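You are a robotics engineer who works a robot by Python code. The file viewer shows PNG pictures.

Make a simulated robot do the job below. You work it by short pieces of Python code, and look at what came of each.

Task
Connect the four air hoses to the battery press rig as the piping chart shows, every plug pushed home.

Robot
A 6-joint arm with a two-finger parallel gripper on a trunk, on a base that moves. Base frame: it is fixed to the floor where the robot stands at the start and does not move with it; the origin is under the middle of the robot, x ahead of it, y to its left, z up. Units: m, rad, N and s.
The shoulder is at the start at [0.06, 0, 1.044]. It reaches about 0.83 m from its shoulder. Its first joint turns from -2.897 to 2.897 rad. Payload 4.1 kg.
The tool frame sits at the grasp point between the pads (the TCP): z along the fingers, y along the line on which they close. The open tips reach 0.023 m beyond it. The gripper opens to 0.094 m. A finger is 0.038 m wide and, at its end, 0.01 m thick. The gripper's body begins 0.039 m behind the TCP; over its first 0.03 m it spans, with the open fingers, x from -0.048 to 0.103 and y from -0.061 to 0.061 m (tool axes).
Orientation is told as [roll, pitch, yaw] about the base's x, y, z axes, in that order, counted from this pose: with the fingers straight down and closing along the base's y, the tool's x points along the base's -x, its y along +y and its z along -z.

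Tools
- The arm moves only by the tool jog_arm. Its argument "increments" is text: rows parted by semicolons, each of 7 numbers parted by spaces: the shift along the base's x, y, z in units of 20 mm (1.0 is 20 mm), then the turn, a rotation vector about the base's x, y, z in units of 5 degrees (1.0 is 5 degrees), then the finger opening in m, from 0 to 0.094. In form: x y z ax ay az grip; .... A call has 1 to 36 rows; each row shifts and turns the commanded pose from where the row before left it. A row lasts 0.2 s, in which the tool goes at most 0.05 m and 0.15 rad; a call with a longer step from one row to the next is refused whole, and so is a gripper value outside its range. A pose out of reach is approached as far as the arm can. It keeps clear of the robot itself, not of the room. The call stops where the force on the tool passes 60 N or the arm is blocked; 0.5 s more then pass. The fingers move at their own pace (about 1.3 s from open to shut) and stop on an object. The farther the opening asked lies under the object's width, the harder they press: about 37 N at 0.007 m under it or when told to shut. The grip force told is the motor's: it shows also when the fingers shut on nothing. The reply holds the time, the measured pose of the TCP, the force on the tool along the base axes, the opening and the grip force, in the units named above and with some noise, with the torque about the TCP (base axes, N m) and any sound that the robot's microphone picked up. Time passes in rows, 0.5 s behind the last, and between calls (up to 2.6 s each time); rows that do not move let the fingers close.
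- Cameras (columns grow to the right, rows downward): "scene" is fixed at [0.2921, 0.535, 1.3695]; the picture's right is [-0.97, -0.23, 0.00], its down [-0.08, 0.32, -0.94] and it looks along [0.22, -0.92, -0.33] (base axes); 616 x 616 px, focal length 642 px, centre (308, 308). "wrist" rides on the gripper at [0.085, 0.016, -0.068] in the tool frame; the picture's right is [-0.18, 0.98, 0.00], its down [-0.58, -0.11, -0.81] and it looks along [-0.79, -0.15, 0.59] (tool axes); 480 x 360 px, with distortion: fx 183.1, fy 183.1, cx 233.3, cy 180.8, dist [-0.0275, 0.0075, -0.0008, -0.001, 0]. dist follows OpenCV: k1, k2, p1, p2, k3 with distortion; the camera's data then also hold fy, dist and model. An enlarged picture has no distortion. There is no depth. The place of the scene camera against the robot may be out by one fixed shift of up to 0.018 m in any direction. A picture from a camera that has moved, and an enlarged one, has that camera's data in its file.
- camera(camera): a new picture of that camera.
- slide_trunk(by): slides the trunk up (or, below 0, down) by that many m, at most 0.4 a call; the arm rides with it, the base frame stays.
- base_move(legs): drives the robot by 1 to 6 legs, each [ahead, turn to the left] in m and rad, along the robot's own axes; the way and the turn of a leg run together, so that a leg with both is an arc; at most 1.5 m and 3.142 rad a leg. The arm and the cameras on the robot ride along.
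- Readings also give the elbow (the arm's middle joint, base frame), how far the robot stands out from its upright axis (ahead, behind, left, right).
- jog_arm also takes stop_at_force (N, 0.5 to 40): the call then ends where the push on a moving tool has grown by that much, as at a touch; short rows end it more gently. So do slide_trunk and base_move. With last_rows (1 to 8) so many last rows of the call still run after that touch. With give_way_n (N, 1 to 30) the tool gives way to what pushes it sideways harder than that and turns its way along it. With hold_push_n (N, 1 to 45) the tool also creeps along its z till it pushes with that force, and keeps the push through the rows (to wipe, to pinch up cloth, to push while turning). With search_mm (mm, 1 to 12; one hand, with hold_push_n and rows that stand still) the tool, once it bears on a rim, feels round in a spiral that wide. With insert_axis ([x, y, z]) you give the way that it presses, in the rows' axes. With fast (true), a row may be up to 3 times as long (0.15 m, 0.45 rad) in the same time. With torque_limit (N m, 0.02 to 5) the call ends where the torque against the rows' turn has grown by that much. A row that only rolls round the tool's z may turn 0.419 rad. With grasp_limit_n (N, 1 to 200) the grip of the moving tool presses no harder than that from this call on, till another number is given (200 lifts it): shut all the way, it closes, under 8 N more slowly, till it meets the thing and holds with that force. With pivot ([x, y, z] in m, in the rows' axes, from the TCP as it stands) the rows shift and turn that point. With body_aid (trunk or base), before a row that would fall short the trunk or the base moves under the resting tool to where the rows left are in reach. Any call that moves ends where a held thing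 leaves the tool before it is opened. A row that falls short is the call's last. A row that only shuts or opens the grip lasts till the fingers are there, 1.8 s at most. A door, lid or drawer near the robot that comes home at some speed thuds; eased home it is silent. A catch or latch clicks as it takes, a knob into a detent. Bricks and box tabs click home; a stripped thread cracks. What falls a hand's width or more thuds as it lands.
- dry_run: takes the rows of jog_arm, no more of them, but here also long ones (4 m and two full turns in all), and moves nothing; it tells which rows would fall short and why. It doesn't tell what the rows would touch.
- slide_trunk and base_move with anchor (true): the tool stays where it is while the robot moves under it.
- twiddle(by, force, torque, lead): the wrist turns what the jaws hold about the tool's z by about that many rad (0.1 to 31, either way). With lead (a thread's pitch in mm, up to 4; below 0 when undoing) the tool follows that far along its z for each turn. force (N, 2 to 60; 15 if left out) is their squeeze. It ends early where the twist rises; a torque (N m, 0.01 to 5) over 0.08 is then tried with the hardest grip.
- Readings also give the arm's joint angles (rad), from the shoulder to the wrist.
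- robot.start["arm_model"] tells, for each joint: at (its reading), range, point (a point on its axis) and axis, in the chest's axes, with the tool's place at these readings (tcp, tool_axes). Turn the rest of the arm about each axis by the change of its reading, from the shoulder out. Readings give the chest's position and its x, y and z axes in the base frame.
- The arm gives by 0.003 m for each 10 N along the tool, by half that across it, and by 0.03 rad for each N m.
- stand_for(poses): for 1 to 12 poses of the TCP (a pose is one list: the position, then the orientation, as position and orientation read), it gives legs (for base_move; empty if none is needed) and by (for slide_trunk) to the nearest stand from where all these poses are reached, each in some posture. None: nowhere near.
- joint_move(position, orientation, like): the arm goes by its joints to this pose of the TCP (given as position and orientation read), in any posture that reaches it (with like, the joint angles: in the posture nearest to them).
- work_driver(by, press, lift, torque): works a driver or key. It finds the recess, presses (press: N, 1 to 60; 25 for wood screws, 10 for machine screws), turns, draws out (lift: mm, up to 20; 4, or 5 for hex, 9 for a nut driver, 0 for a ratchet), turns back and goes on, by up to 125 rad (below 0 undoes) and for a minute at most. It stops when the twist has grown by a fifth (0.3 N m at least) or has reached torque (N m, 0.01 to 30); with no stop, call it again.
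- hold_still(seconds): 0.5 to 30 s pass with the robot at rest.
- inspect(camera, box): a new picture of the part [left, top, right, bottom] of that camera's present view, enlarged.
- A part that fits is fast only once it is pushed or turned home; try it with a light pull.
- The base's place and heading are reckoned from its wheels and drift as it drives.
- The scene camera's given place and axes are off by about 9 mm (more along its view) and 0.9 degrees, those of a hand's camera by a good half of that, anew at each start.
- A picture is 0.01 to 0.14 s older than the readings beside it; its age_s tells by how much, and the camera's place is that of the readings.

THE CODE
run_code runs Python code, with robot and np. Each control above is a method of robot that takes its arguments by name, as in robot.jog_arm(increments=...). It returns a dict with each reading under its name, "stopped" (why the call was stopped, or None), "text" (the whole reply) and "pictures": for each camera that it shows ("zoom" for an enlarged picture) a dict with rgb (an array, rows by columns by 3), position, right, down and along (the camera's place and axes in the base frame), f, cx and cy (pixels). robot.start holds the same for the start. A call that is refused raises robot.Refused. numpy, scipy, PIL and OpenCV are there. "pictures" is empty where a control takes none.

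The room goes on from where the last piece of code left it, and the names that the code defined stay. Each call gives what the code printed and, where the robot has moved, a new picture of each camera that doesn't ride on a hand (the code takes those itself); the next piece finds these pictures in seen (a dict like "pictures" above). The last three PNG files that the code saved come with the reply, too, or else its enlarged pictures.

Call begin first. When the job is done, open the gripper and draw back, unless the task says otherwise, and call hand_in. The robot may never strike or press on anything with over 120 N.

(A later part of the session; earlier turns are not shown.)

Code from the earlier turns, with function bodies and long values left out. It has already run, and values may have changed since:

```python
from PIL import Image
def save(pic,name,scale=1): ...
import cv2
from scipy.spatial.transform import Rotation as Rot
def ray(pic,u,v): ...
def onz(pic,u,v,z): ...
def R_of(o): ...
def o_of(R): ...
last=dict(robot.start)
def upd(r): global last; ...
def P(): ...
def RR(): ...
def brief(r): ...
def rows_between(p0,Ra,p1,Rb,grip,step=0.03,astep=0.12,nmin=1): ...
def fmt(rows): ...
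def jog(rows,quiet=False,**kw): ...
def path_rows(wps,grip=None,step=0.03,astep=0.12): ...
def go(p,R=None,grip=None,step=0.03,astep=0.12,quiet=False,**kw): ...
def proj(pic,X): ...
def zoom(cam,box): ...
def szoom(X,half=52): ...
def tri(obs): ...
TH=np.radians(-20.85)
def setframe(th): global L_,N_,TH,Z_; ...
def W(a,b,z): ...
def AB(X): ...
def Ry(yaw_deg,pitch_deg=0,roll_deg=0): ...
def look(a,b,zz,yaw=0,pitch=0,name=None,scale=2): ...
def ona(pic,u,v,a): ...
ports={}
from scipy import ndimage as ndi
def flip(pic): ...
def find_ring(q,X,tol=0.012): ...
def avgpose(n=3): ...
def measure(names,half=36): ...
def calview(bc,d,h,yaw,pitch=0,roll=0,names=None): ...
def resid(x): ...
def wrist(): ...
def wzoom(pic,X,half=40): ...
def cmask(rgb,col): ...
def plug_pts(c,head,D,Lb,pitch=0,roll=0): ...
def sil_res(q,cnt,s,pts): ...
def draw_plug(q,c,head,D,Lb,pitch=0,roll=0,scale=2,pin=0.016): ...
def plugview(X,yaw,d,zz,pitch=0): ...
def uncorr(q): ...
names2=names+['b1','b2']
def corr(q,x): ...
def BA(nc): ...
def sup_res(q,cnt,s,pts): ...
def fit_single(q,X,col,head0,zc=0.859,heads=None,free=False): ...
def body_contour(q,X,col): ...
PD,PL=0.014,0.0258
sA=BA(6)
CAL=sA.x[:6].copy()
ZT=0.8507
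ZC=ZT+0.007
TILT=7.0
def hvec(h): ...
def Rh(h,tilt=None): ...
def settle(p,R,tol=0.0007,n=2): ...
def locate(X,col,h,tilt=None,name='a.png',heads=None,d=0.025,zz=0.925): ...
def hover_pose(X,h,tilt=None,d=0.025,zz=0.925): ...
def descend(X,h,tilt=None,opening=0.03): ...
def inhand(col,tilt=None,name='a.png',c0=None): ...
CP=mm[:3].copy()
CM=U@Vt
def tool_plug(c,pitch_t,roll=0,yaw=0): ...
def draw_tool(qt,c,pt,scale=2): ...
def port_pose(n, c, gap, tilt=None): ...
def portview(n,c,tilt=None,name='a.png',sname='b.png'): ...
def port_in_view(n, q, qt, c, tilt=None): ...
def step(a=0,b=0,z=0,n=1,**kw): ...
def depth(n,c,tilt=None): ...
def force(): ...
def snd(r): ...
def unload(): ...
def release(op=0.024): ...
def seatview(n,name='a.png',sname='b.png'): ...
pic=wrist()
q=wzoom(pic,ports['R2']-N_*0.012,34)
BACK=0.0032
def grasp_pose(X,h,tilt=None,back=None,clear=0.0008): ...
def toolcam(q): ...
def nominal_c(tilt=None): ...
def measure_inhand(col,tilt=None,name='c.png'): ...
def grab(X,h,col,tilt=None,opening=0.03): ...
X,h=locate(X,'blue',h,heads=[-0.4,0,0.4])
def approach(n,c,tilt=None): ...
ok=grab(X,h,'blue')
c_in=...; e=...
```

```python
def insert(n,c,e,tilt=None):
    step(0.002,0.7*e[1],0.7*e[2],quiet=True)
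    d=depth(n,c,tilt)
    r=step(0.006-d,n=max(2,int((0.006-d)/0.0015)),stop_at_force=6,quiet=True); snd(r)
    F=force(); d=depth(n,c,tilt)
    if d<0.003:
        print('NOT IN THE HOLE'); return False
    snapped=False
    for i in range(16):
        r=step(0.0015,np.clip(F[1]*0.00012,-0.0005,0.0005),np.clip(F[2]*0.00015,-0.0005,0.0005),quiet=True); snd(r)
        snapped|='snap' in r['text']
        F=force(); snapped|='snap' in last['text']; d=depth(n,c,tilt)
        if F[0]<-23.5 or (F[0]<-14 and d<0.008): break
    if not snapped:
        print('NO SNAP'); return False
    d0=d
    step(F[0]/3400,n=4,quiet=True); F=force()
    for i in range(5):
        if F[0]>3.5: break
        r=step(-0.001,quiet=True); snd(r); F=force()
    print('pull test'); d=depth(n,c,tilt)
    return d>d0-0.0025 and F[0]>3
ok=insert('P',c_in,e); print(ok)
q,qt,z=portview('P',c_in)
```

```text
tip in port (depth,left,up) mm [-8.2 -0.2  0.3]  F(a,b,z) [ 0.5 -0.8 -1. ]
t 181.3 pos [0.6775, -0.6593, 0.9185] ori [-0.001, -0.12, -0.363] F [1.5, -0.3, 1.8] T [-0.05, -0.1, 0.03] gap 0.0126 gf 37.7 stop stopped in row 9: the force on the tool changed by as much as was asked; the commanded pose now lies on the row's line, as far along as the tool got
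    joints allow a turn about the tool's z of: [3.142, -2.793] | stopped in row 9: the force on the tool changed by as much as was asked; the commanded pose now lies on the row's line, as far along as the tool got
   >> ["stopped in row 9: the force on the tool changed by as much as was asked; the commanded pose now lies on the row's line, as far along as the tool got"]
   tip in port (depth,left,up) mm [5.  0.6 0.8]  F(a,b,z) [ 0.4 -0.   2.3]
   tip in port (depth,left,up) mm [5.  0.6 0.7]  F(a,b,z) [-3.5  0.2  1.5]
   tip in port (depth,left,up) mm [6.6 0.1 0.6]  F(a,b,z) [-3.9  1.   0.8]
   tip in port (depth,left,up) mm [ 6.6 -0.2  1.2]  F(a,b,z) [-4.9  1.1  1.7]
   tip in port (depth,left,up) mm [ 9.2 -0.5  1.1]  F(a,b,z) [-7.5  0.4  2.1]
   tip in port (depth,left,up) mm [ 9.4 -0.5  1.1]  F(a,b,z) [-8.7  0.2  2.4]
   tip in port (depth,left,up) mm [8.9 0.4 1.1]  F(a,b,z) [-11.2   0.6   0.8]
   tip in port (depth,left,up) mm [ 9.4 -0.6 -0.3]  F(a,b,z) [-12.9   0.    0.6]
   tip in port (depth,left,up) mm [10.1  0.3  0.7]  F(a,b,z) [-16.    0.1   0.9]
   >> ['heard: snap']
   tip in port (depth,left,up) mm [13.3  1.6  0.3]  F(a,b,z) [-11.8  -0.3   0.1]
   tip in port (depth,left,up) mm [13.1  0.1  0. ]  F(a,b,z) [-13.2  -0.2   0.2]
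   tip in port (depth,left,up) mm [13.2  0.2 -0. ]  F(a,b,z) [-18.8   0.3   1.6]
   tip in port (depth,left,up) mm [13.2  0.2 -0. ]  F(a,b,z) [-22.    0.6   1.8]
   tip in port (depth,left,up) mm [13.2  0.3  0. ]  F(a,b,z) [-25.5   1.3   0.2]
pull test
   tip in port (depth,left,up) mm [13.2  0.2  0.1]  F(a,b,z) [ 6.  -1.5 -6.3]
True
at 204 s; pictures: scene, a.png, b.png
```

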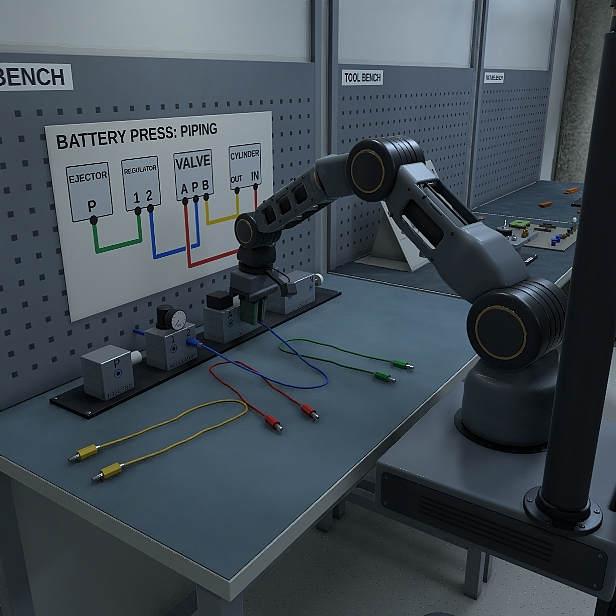

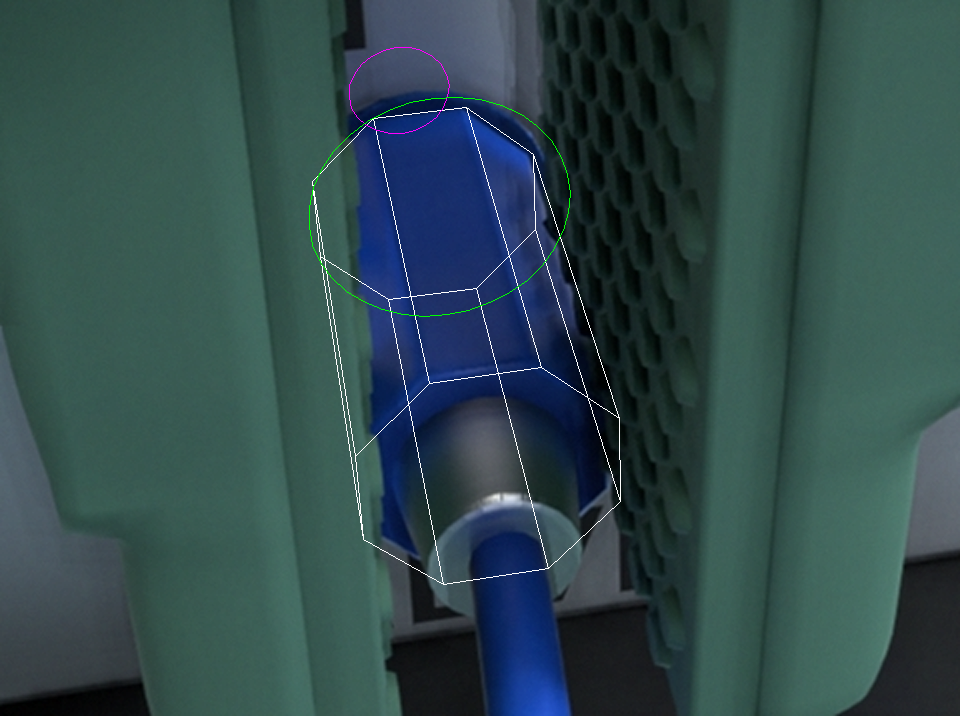

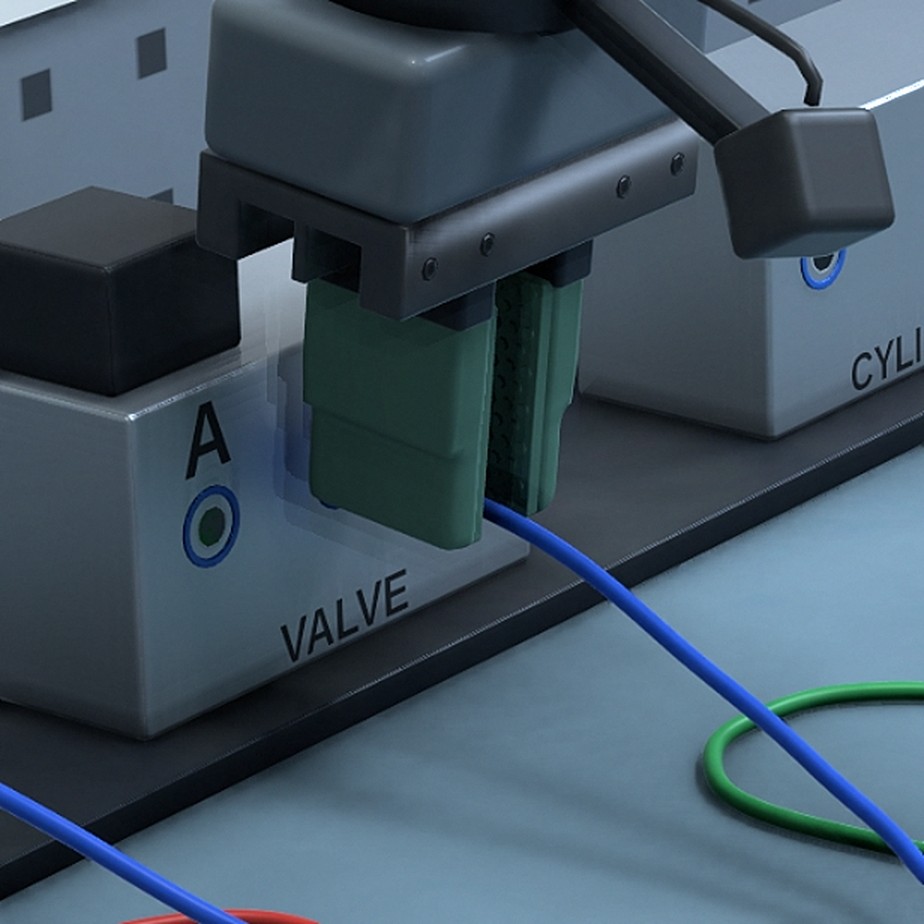

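```python
release()
go(W(0.868,-0.43,0.99),Ry(75),grip=0.06,quiet=True)
pic=wrist(); q=wzoom(pic,ports['P']-N_*0.012,34); save(q,'a.png',2)
jog(path_rows([(W(0.70,-0.33,1.15),Ry(0,20))],grip=0.094),quiet=True)
ov=wrist(); save(ov,'b.png',2)
```

```text
unloaded [-0.4 -1.1 -0.4]
t 210.9 pos [0.6617, -0.6528, 0.979] ori [-0.001, -0.12, -0.364] F [0.1, -0.6, 0.5] T [-0.03, 0.05, 0.03] gap 0.0237 gf 0.1 stop None
    joints allow a turn about the tool's z of: [3.142, -2.793]
at 216 s; pictures: scene, a.png, b.png
```

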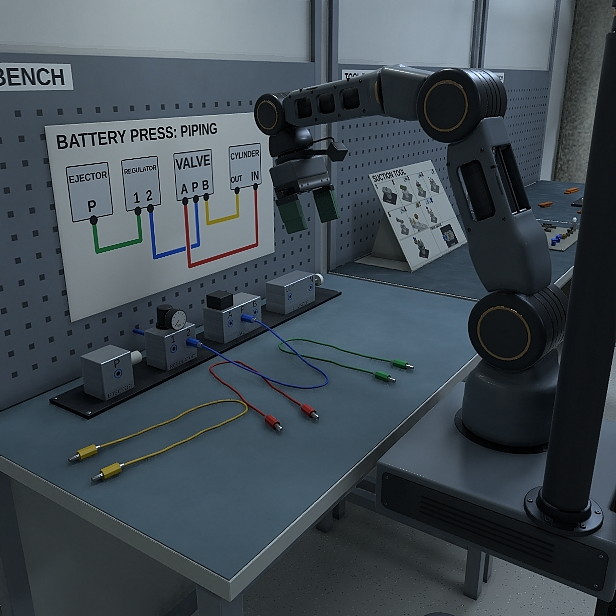

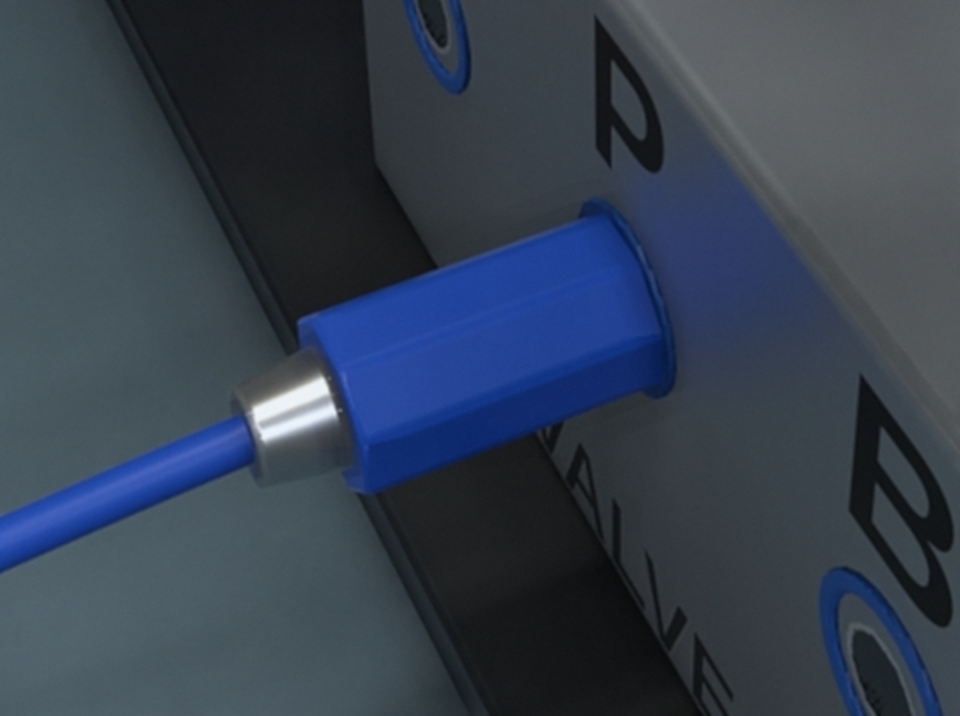

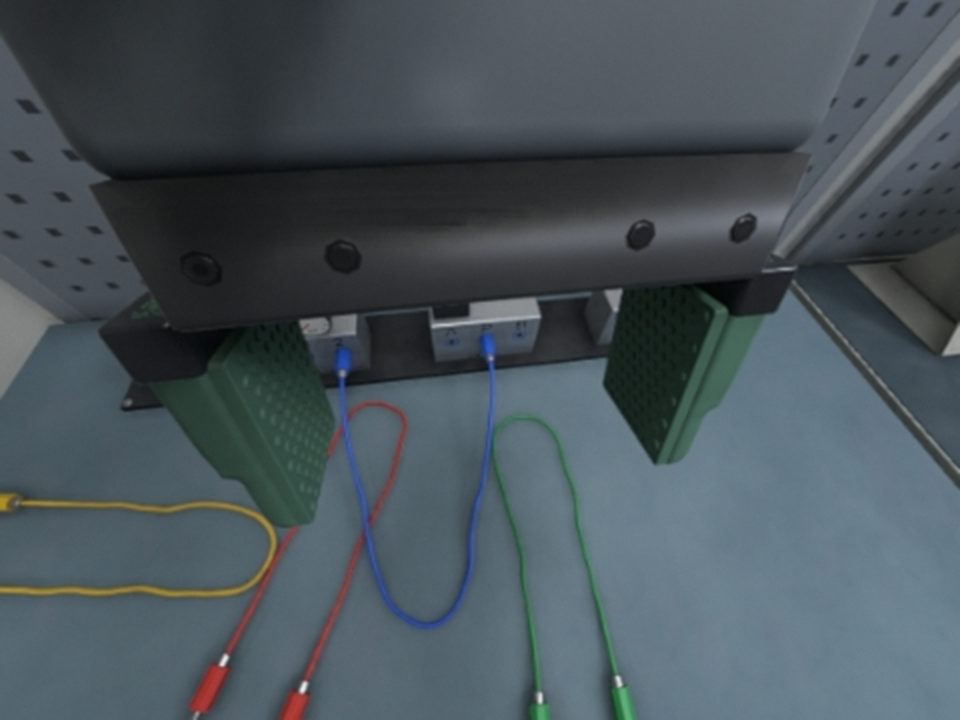

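```python
def blobs(pic,col,zc=None,minlen=0.009):
    zc=ZC if zc is None else zc
    # top-down resample of the picture, then thick blobs of that colour
    a0,a1,b0,b1,res_=0.45,0.92,-0.92,0.22,0.001
    aa,bb=np.meshgrid(np.arange(a1,a0,-res_),np.arange(b1,b0,-res_),indexing='ij')
    Xw=aa.reshape(-1,1)*N_+bb.reshape(-1,1)*L_+zc*Z_
    front=((Xw-pic['position'])@pic['along'])/np.linalg.norm(Xw-pic['position'],axis=1)>0.45
    uv=proj(pic,Xw); uv[~front]=-10; uv=uv.reshape(aa.shape+(2,)).astype('float32')
    top=cv2.remap(pic['rgb'].astype('uint8'),uv[...,0],uv[...,1],cv2.INTER_LINEAR)
    m=cmask(top,col); k=int(minlen/res_)|1
    core=cv2.morphologyEx(m.astype('uint8'),cv2.MORPH_OPEN,cv2.getStructuringElement(cv2.MORPH_ELLIPSE,(k,k)))
    lab,n=ndi.label(core); out=[]
    for i in range(1,n+1):
        s=lab==i
        if not 150<s.sum()<1200: continue
        pts=np.stack([aa[s],bb[s]],1); c=pts.mean(0); w_,v_=np.linalg.eigh(np.cov((pts-c).T))
        out.append((c.round(4),round(float(np.degrees(np.arctan2(v_[1,1],v_[0,1]))%180),1),int(s.sum())))
    return out,top
jog(path_rows([(W(0.72,-0.15,1.08),Ry(45)),(W(0.76,0.04,0.98),Ry(88))],grip=0.094),quiet=True)
pic=wrist(); save(pic,'a.png',2)
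print(blobs(pic,'yellow')[0])
```

```text
[(array([0.8022, 0.1072]), 79.3, 472), (array([0.7349, 0.1192]), 81.3, 465)]
at 220 s; pictures: scene, a.png
```

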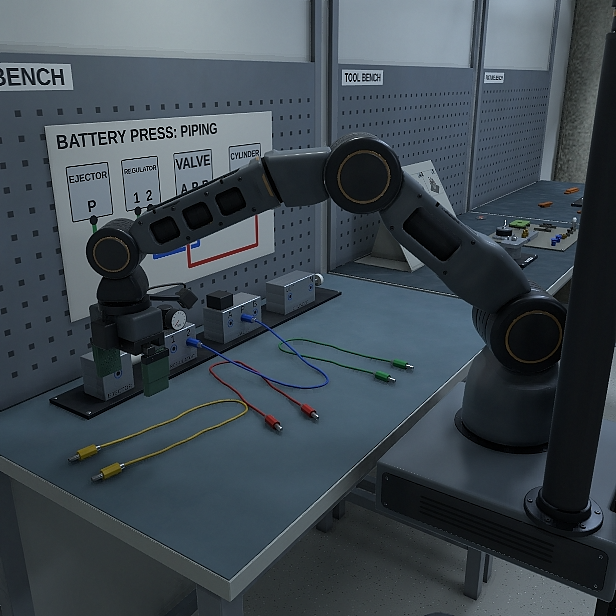

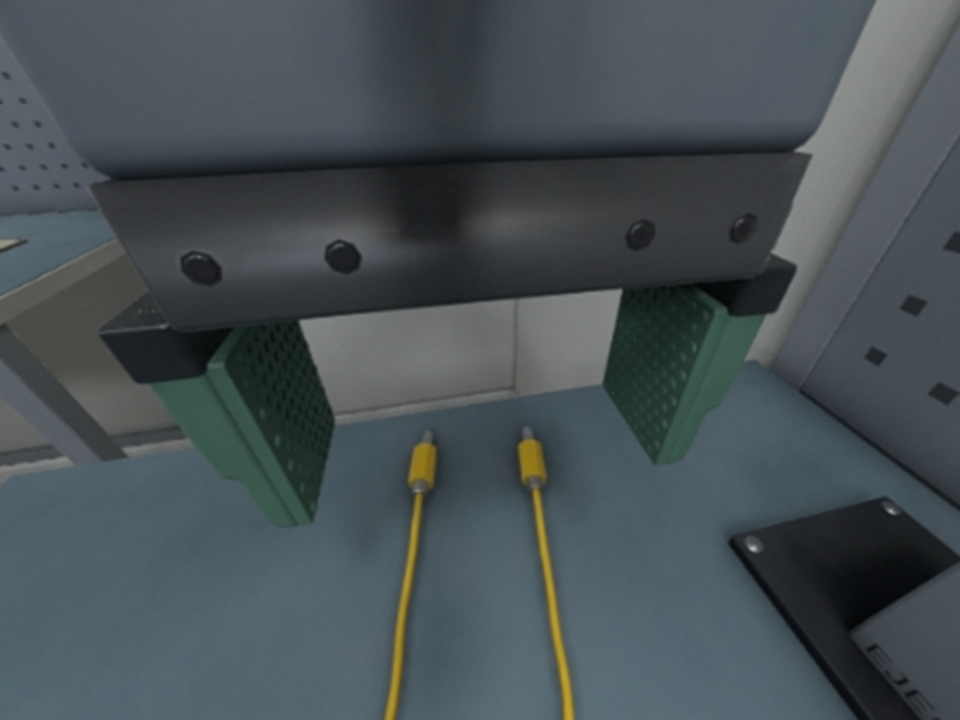

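```python
def pick(X,h,col,tilt=None,opening=0.03):
    go(*hover_pose(X,h,tilt),grip=0.05,quiet=True); jog([[0,0,0,0,0,0,0.05]],quiet=True)
    X2,h2=locate(X,col,h,heads=[-0.3,0,0.3])
    if abs(h2-h)>0.12 or np.linalg.norm(X2-X)>0.008:
        X,h=X2,h2
        go(*hover_pose(X,h,tilt),grip=0.05,quiet=True); jog([[0,0,0,0,0,0,0.05]],quiet=True)
        X2,h2=locate(X,col,h)
    return X2,h2
X=W(0.8022,0.1072,ZC); h=TH+np.radians(80)
print(robot.dry_run(increments=fmt(path_rows([hover_pose(X,h),grasp_pose(X,h)])))['text'])
X,h=pick(X,h,'yellow')
ok=grab(X,h,'yellow')
if ok:
    go(P()+[0,0,0.055],step=0.015,quiet=True)
    c_in=measure_inhand('yellow')
```

```text
every row is in reach
plug [0.8023 0.1038 0.8577] heading 79.8 err 0.2
grasp err (along,left,up) mm [ 1.7 -0.2 -1.2]
t 225.4 pos [0.7795, -0.2002, 0.8778] ori [-0.007, -0.12, 1.031] F [-0.6, 0.3, -0.4] T [-0.01, 0.01, 0.02] gap 0.0299 gf 0.1 stop None
    joints allow a turn about the tool's z of: [3.84, -2.094]
  err now [ 1.1 -0.3  1.1]
t 227.3 pos [0.7789, -0.1977, 0.8761] ori [0.001, -0.126, 1.019] F [-1.1, -0.4, 0.4] T [0.04, 0.0, 0.04] gap 0.0128 gf 36.6 stop None
    mean force: [-0.2, 0.36, 0.31] | joints allow a turn about the tool's z of: [3.84, -2.094]
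in-hand: edge shift mm 0.5 c [-9.8 -0.7 20.1]
at 229 s; pictures: scene, a.png, c.png
```

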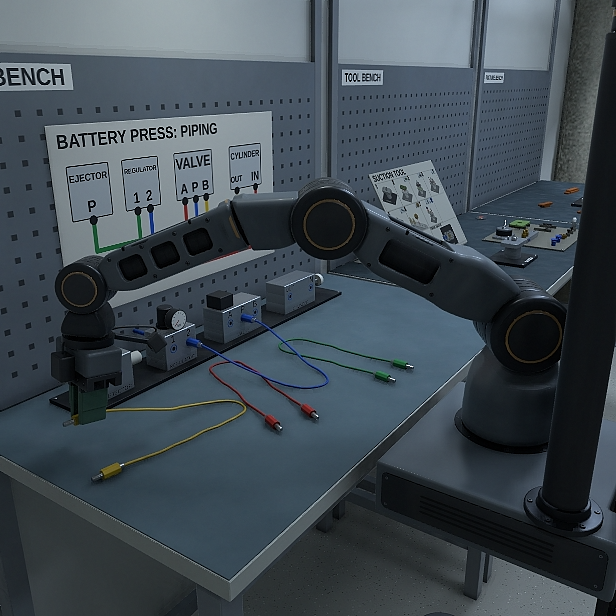

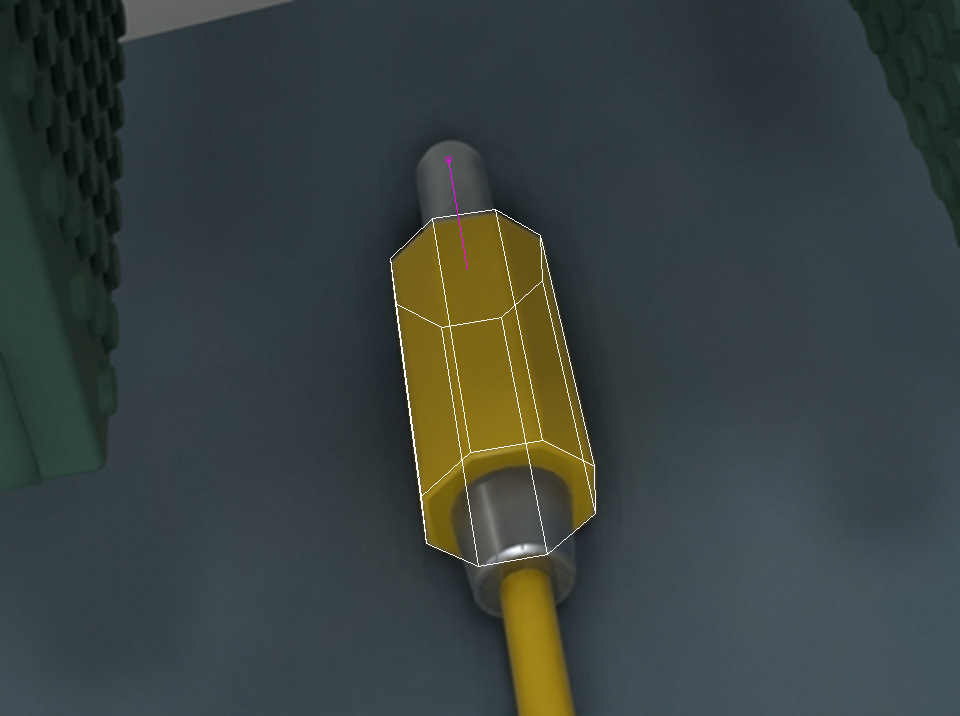

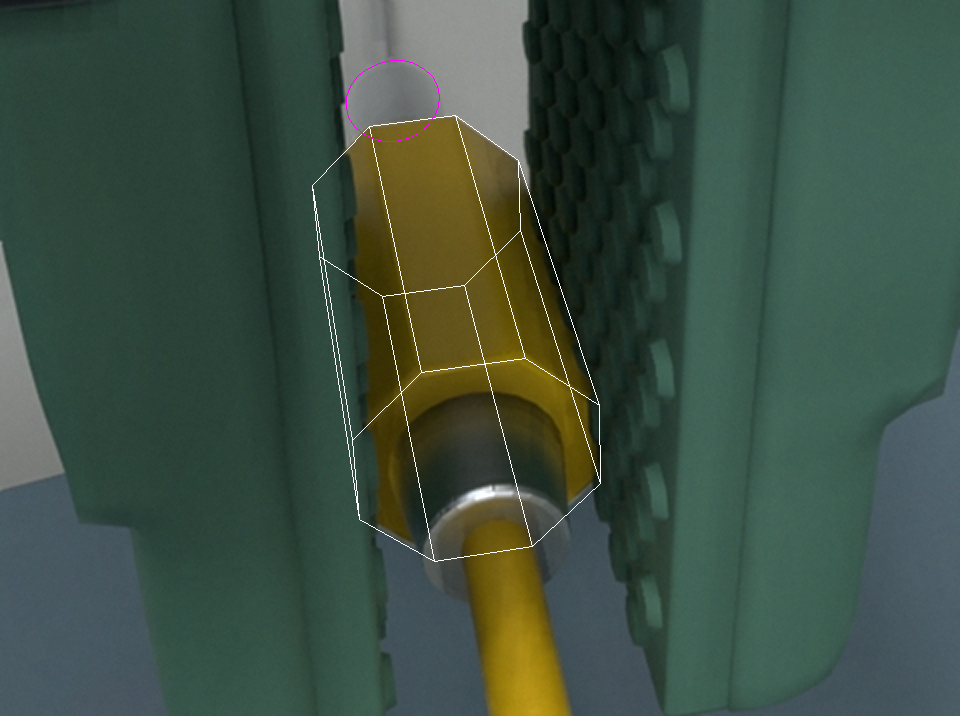

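```python
def Rd(deg,tilt=None): return Rh(TH+np.radians(deg),tilt)
r=jog(path_rows([(W(0.79,0.04,1.02),Rd(60)),(W(0.79,-0.10,1.08),Rd(20)),(W(0.78,-0.33,1.07),Rd(0))],step=0.02,astep=0.08))
s1=zoom('scene',[40,220,440,560]); save(s1,'a.png')
r=jog(path_rows([(W(0.76,-0.545,1.0),Rd(0))],step=0.015,astep=0.08))
s1=zoom('scene',[40,220,440,560]); save(s1,'b.png')
```

```text
t 234.5 pos [0.6109, -0.5846, 1.0698] ori [-0.004, -0.117, -0.357] F [-0.1, 0.3, -0.3] T [0.0, 0.0, -0.03] gap 0.0128 gf 37.1 stop None
    joints allow a turn about the tool's z of: [3.142, -2.793]
t 238.1 pos [0.5176, -0.7795, 1.0005] ori [0.006, -0.128, -0.367] F [0.0, -0.1, -0.1] T [0.0, 0.01, 0.0] gap 0.0128 gf 36.7 stop None
    joints allow a turn about the tool's z of: [3.491, -2.269]
at 238 s; pictures: scene, a.png, b.png
```

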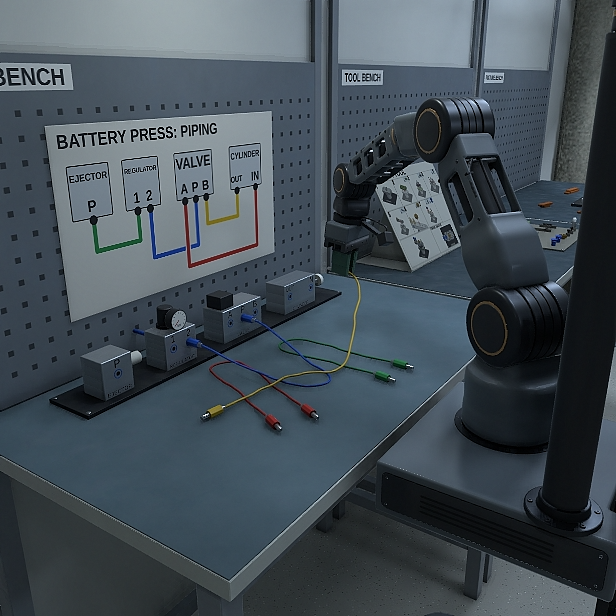

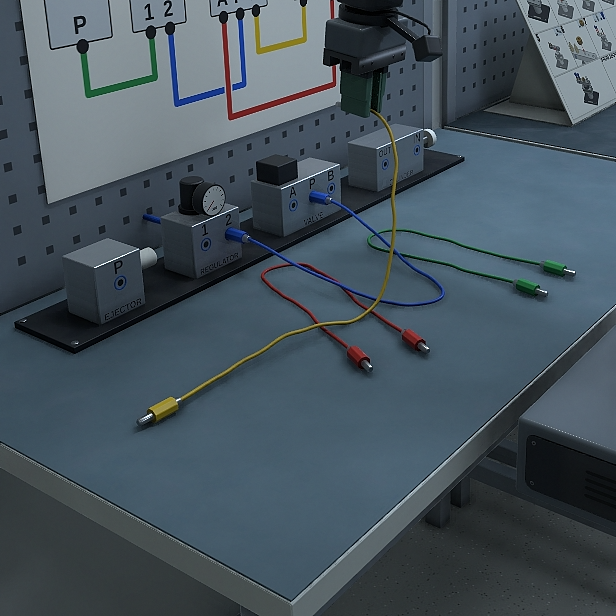

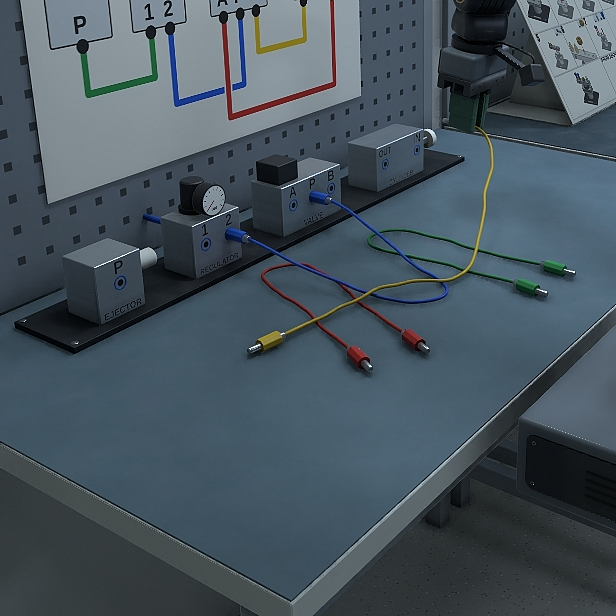

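```python
p,R=port_pose('OUT',c_in,0.03)
print(robot.dry_run(increments=fmt(path_rows([(p,R),port_pose('OUT',c_in,-0.024)])))['text'])
jog(path_rows([(W(0.79,-0.544,0.935),R),(p,R)],step=0.012))
e=approach('OUT',c_in)
```

```text
every row is in reach
t 240.4 pos [0.5836, -0.8037, 0.9182] ori [-0.001, -0.116, -0.365] F [0.0, 0.3, 0.4] T [-0.02, -0.02, 0.0] gap 0.0128 gf 37.1 stop None
    joints allow a turn about the tool's z of: [3.491, -2.443]
ring px 1817 r [6.69 7.64 8.49] shift [-0.75 -1.57]  port from tip (ahead,left,up) mm [13.37 -0.31 -1.16]
ring px 1899 r [6.65 7.58 8.42] shift [0.22 0.64]  port from tip (ahead,left,up) mm [7.55 0.55 1.93]
ring px 1712 r [5.23 7.51 8.38] shift [-0.75 -0.49]  port from tip (ahead,left,up) mm [ 5.6  -0.63 -1.2 ]
ori [0.006, -0.123, -0.367]
at 243 s; pictures: scene, a.png, b.png
```

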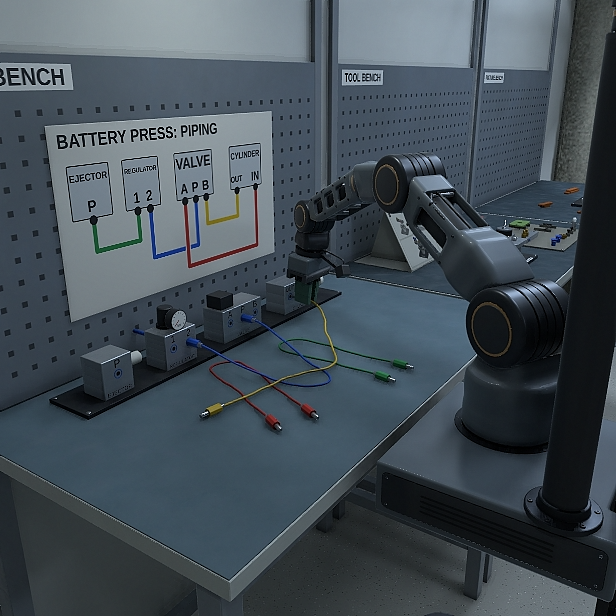

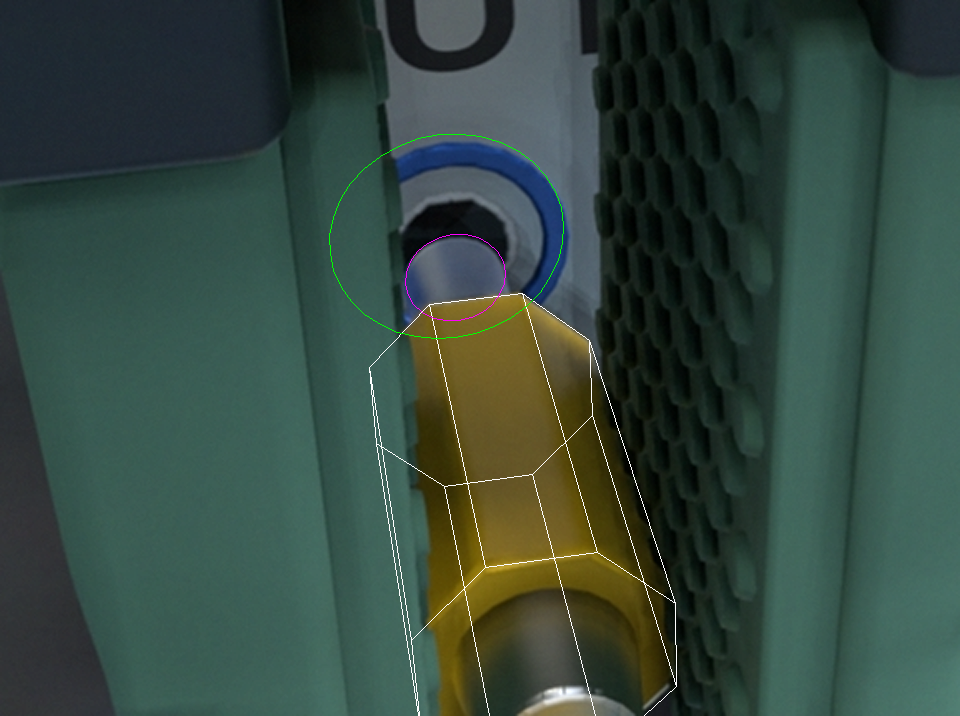

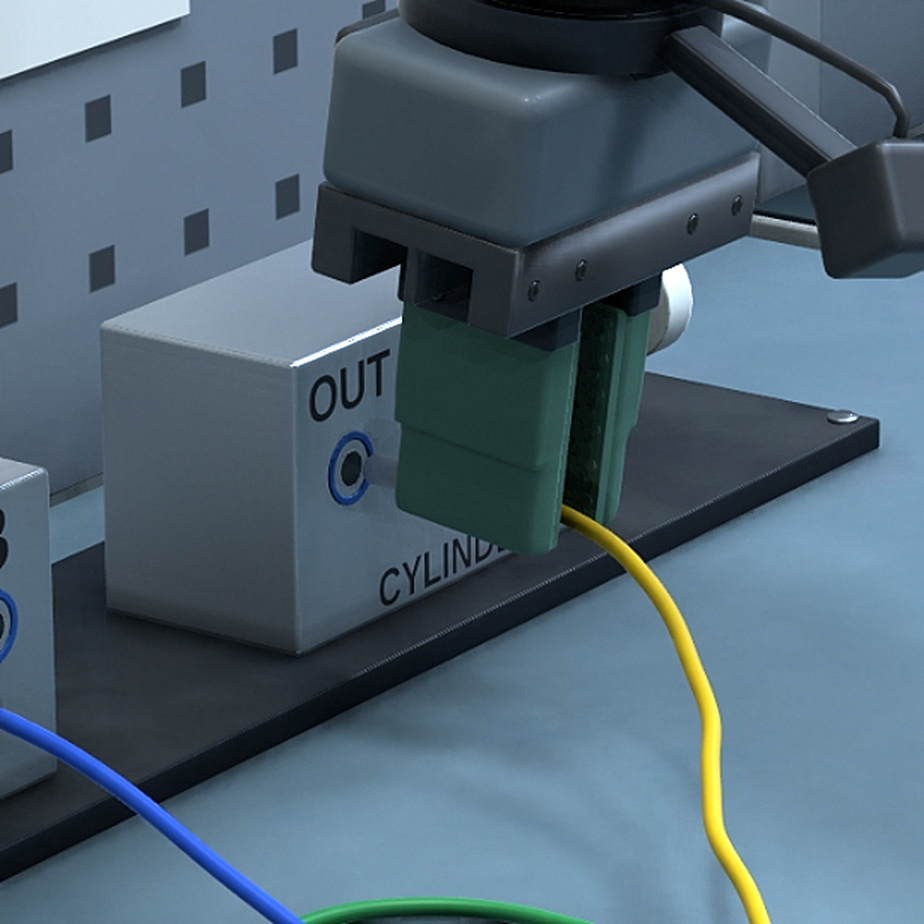

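```python
ok=insert('OUT',c_in,e*0.7); print(ok)
q,qt,z=portview('OUT',c_in)
```

```text
tip in port (depth,left,up) mm [-3.5  0.3 -0.2]  F(a,b,z) [ 0.   0.2 -0.3]
   tip in port (depth,left,up) mm [ 5.5 -0.5 -1. ]  F(a,b,z) [-3.  -0.2 -1.4]
   tip in port (depth,left,up) mm [ 6.8 -0.7 -0.1]  F(a,b,z) [-5.8 -0.2 -0.1]
   tip in port (depth,left,up) mm [ 7.3 -0.2 -1.3]  F(a,b,z) [-3.8  0.8  0. ]
   tip in port (depth,left,up) mm [ 8.  -1.3 -0. ]  F(a,b,z) [-3.6  0.1 -1.3]
   tip in port (depth,left,up) mm [ 8.8 -0.3 -1. ]  F(a,b,z) [-7.2  1.2  0.7]
   tip in port (depth,left,up) mm [ 9.3 -0.3 -1.1]  F(a,b,z) [-9.3  1.2  0.5]
   tip in port (depth,left,up) mm [11.6 -0.6 -0.8]  F(a,b,z) [-11.6   0.6   0.3]
   tip in port (depth,left,up) mm [11.6 -0.2 -1.4]  F(a,b,z) [-14.5   0.7   0.9]
   tip in port (depth,left,up) mm [14.7 -0.2 -0.9]  F(a,b,z) [-11.9  -0.2   0. ]
   >> ['heard: snap']
   tip in port (depth,left,up) mm [15.1  0.8 -1.6]  F(a,b,z) [-12.    0.5   0.7]
   tip in port (depth,left,up) mm [15.4  0.8 -1.7]  F(a,b,z) [-15.1   0.8  -0.8]
   tip in port (depth,left,up) mm [15.4  0.8 -1.7]  F(a,b,z) [-18.3   0.8   1.2]
   tip in port (depth,left,up) mm [15.4  0.9 -1.8]  F(a,b,z) [-22.5   1.3   0.5]
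   tip in port (depth,left,up) mm [15.4  0.9 -1.7]  F(a,b,z) [-26.7   2.4  -0.6]
pull test
   tip in port (depth,left,up) mm [15.4  0.8 -1.6]  F(a,b,z) [ 5.7 -2.2 -2.6]
True
at 267 s; pictures: scene, a.png, b.png
```

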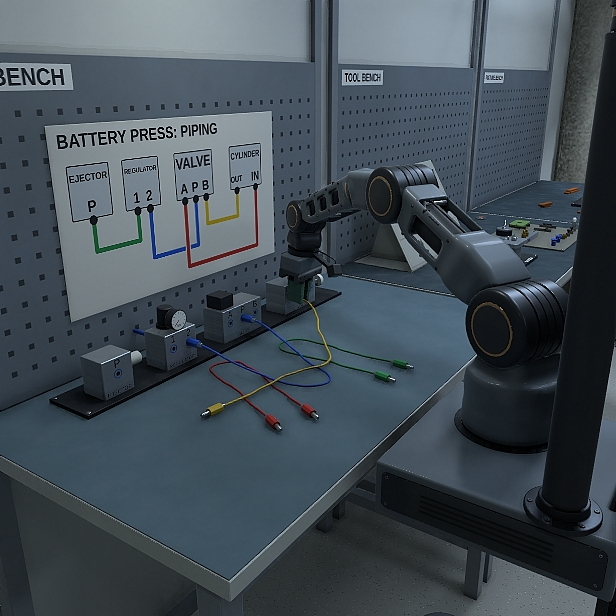

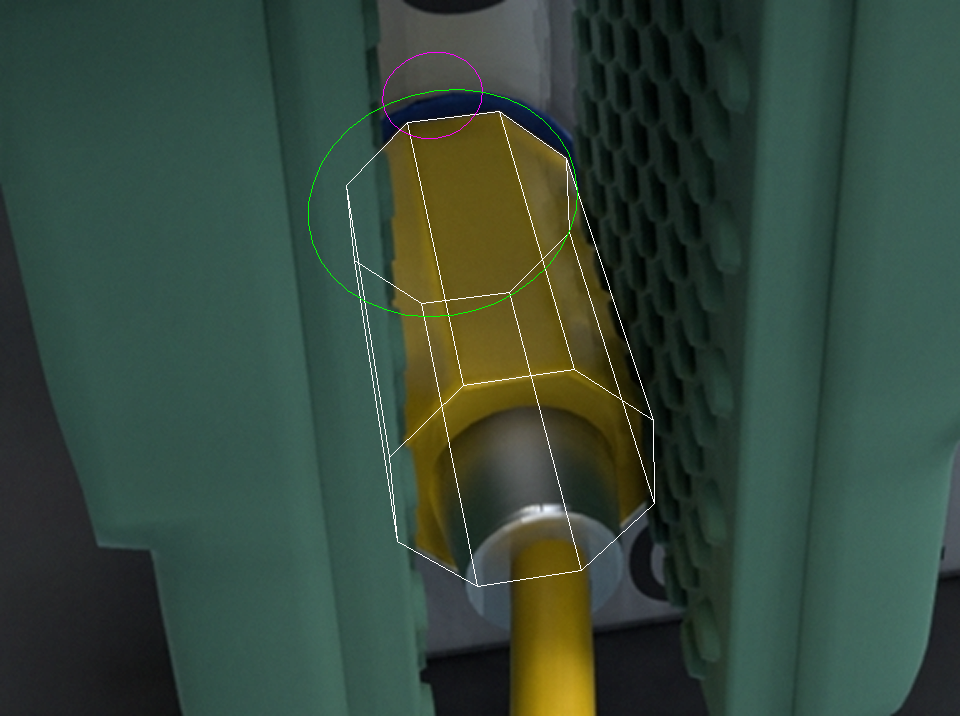

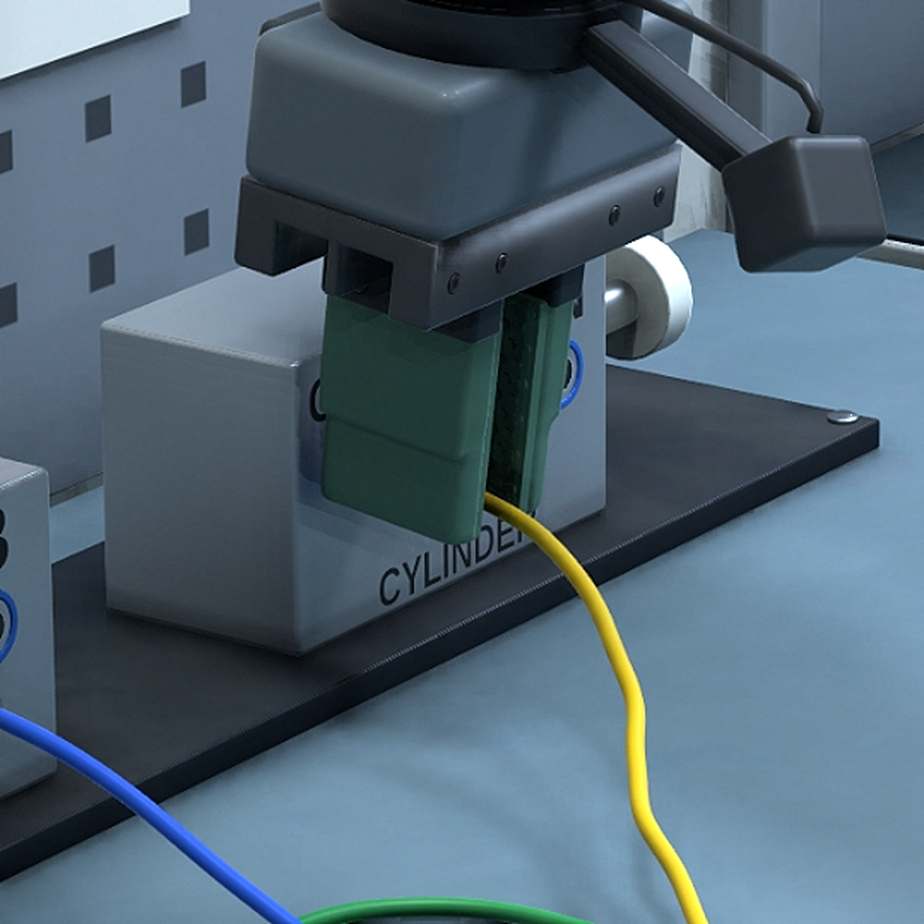

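```python
release()
go(W(0.85,-0.49,0.99),Ry(-75),grip=0.06,quiet=True)
pic=wrist(); q=wzoom(pic,ports['OUT']-N_*0.012,34); save(q,'b.png',2)
jog(path_rows([(W(0.75,-0.35,1.05),Ry(0)),(W(0.71,-0.13,0.99),Ry(85))],grip=0.094),quiet=True)
pic=wrist(); save(pic,'a.png',2)
print(blobs(pic,'yellow')[0],blobs(pic,'red')[0])
```

```text
unloaded [ 1.3 -2.4 -0.3]
t 275.6 pos [0.6027, -0.8099, 0.9776] ori [0.001, -0.126, -0.363] F [0.4, 0.1, -0.2] T [0.0, 0.05, 0.0] gap 0.0235 gf 0.0 stop None
    joints allow a turn about the tool's z of: [3.491, -2.443]
[(array([ 0.735 , -0.0958]), 82.1, 448)] [(array([ 0.6283, -0.1186]), 152.3, 410)]
at 283 s; pictures: scene, b.png, a.png
```

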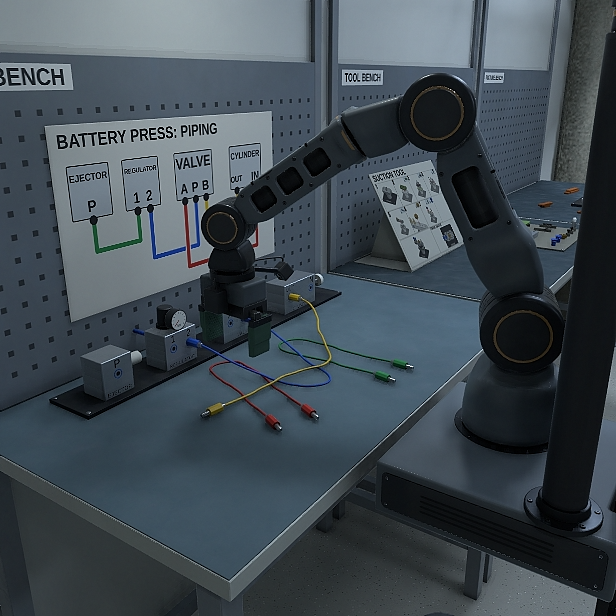

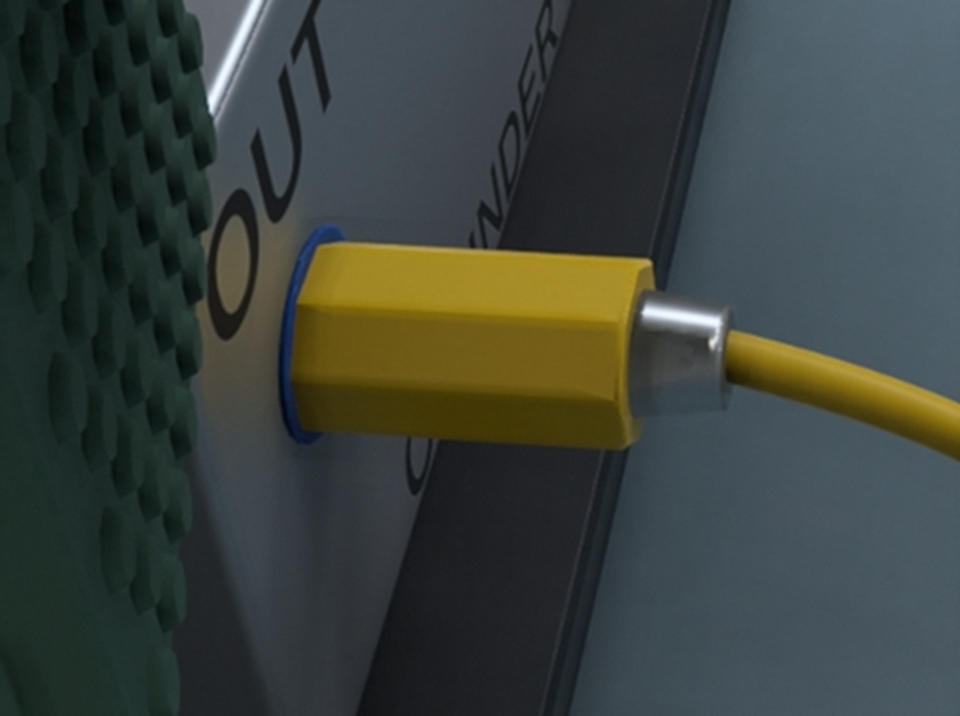

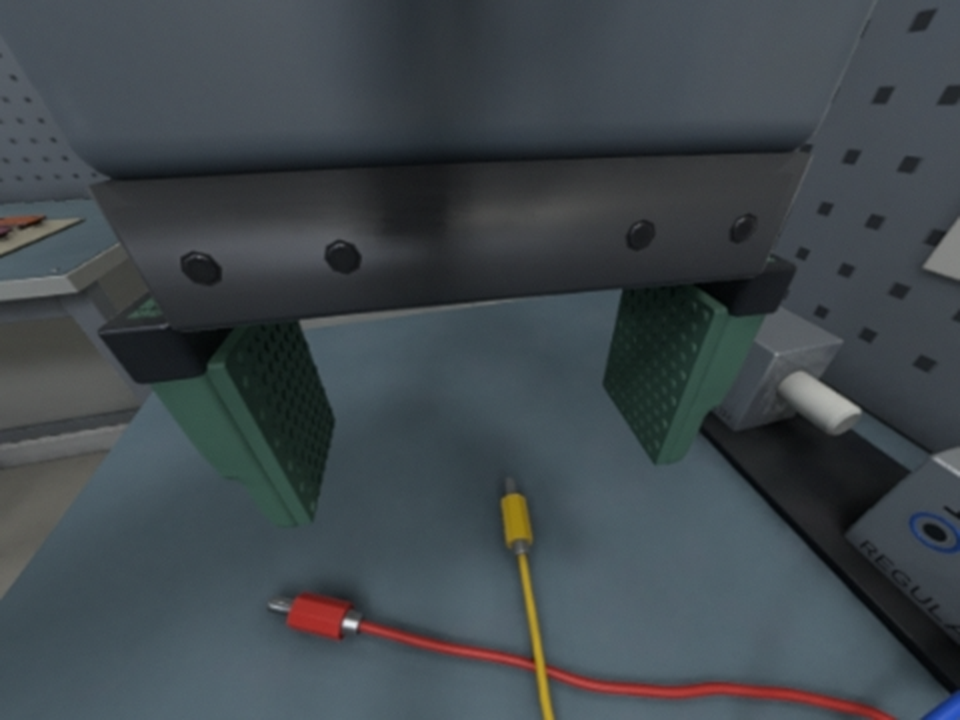

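```python
def approach(n,c,tilt=None):
    p,R=port_pose(n,c,0.012,tilt)
    r=go(p,R,step=0.005,stop_at_force=5,quiet=True)
    if r['stopped']: return None
    for i in range(2):
        q,qt,z=portview(n,c,tilt); e=port_in_view(n,q,qt,c,tilt)
        if i==1: break
        step(0.003,0.6*e[1],0.5*e[2],n=2,quiet=True)
    print('ori',last['orientation'])
    return e
X=W(0.735,-0.0958,ZC); h=TH+np.radians(83)
X,h=pick(X,h,'yellow')
ok=grab(X,h,'yellow')
if ok:
    go(P()+[0,0,0.06],step=0.015,quiet=True)
    c_in=measure_inhand('yellow')
    p,R=port_pose('B',c_in,0.03)
    jog(path_rows([(W(0.74,-0.16,1.02),Rd(70)),(W(0.76,-0.30,1.06),Rd(30)),(W(0.78,-0.42,1.02),Rd(0)),(W(0.81,-0.42,0.94),Rd(0)),(p,R)],step=0.018,astep=0.08))
    s1=zoom('scene',[130,240,430,480]); save(s1,'d.png')
    e=approach('B',c_in)
```

```text
plug [ 0.7341 -0.0974  0.8577] heading 80.9 err 0.25
grasp err (along,left,up) mm [-1.2  0.9 -0.6]
t 288.1 pos [0.6468, -0.3621, 0.8772] ori [0.0, -0.122, 1.05] F [-0.2, -0.7, -0.4] T [-0.01, 0.0, 0.01] gap 0.0306 gf 0.0 stop None
    joints allow a turn about the tool's z of: [4.189, -1.745]
  err now [-0.3 -0.7  0.8]
t 290.5 pos [0.645, -0.3616, 0.8761] ori [0.005, -0.118, 1.048] F [-0.4, -0.2, -0.3] T [-0.02, 0.0, 0.04] gap 0.0132 gf 37.1 stop None
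    mean force: [-0.08, 0.26, -0.32] | joints allow a turn about the tool's z of: [4.189, -1.745]
in-hand: edge shift mm -1.1 c [-9.1 -0.7 20.6]
t 298.1 pos [0.6314, -0.6838, 0.9176] ori [0.0, -0.128, -0.365] F [-0.6, -0.8, -0.4] T [0.0, 0.0, -0.02] gap 0.0132 gf 37.4 stop None
    joints allow a turn about the tool's z of: [3.142, -2.618]
ring px 1634 r [6.72 7.64 8.49] shift [ 0.42 -0.8 ]  port from tip (ahead,left,up) mm [13.    0.71 -0.58]
ring px 1755 r [6.74 7.66 8.49] shift [ 0.26 -2.26]  port from tip (ahead,left,up) mm [11.64 -0.08 -0.03]
ori [-0.005, -0.118, -0.366]
at 300 s; pictures: scene, d.png, a.png, b.png
```

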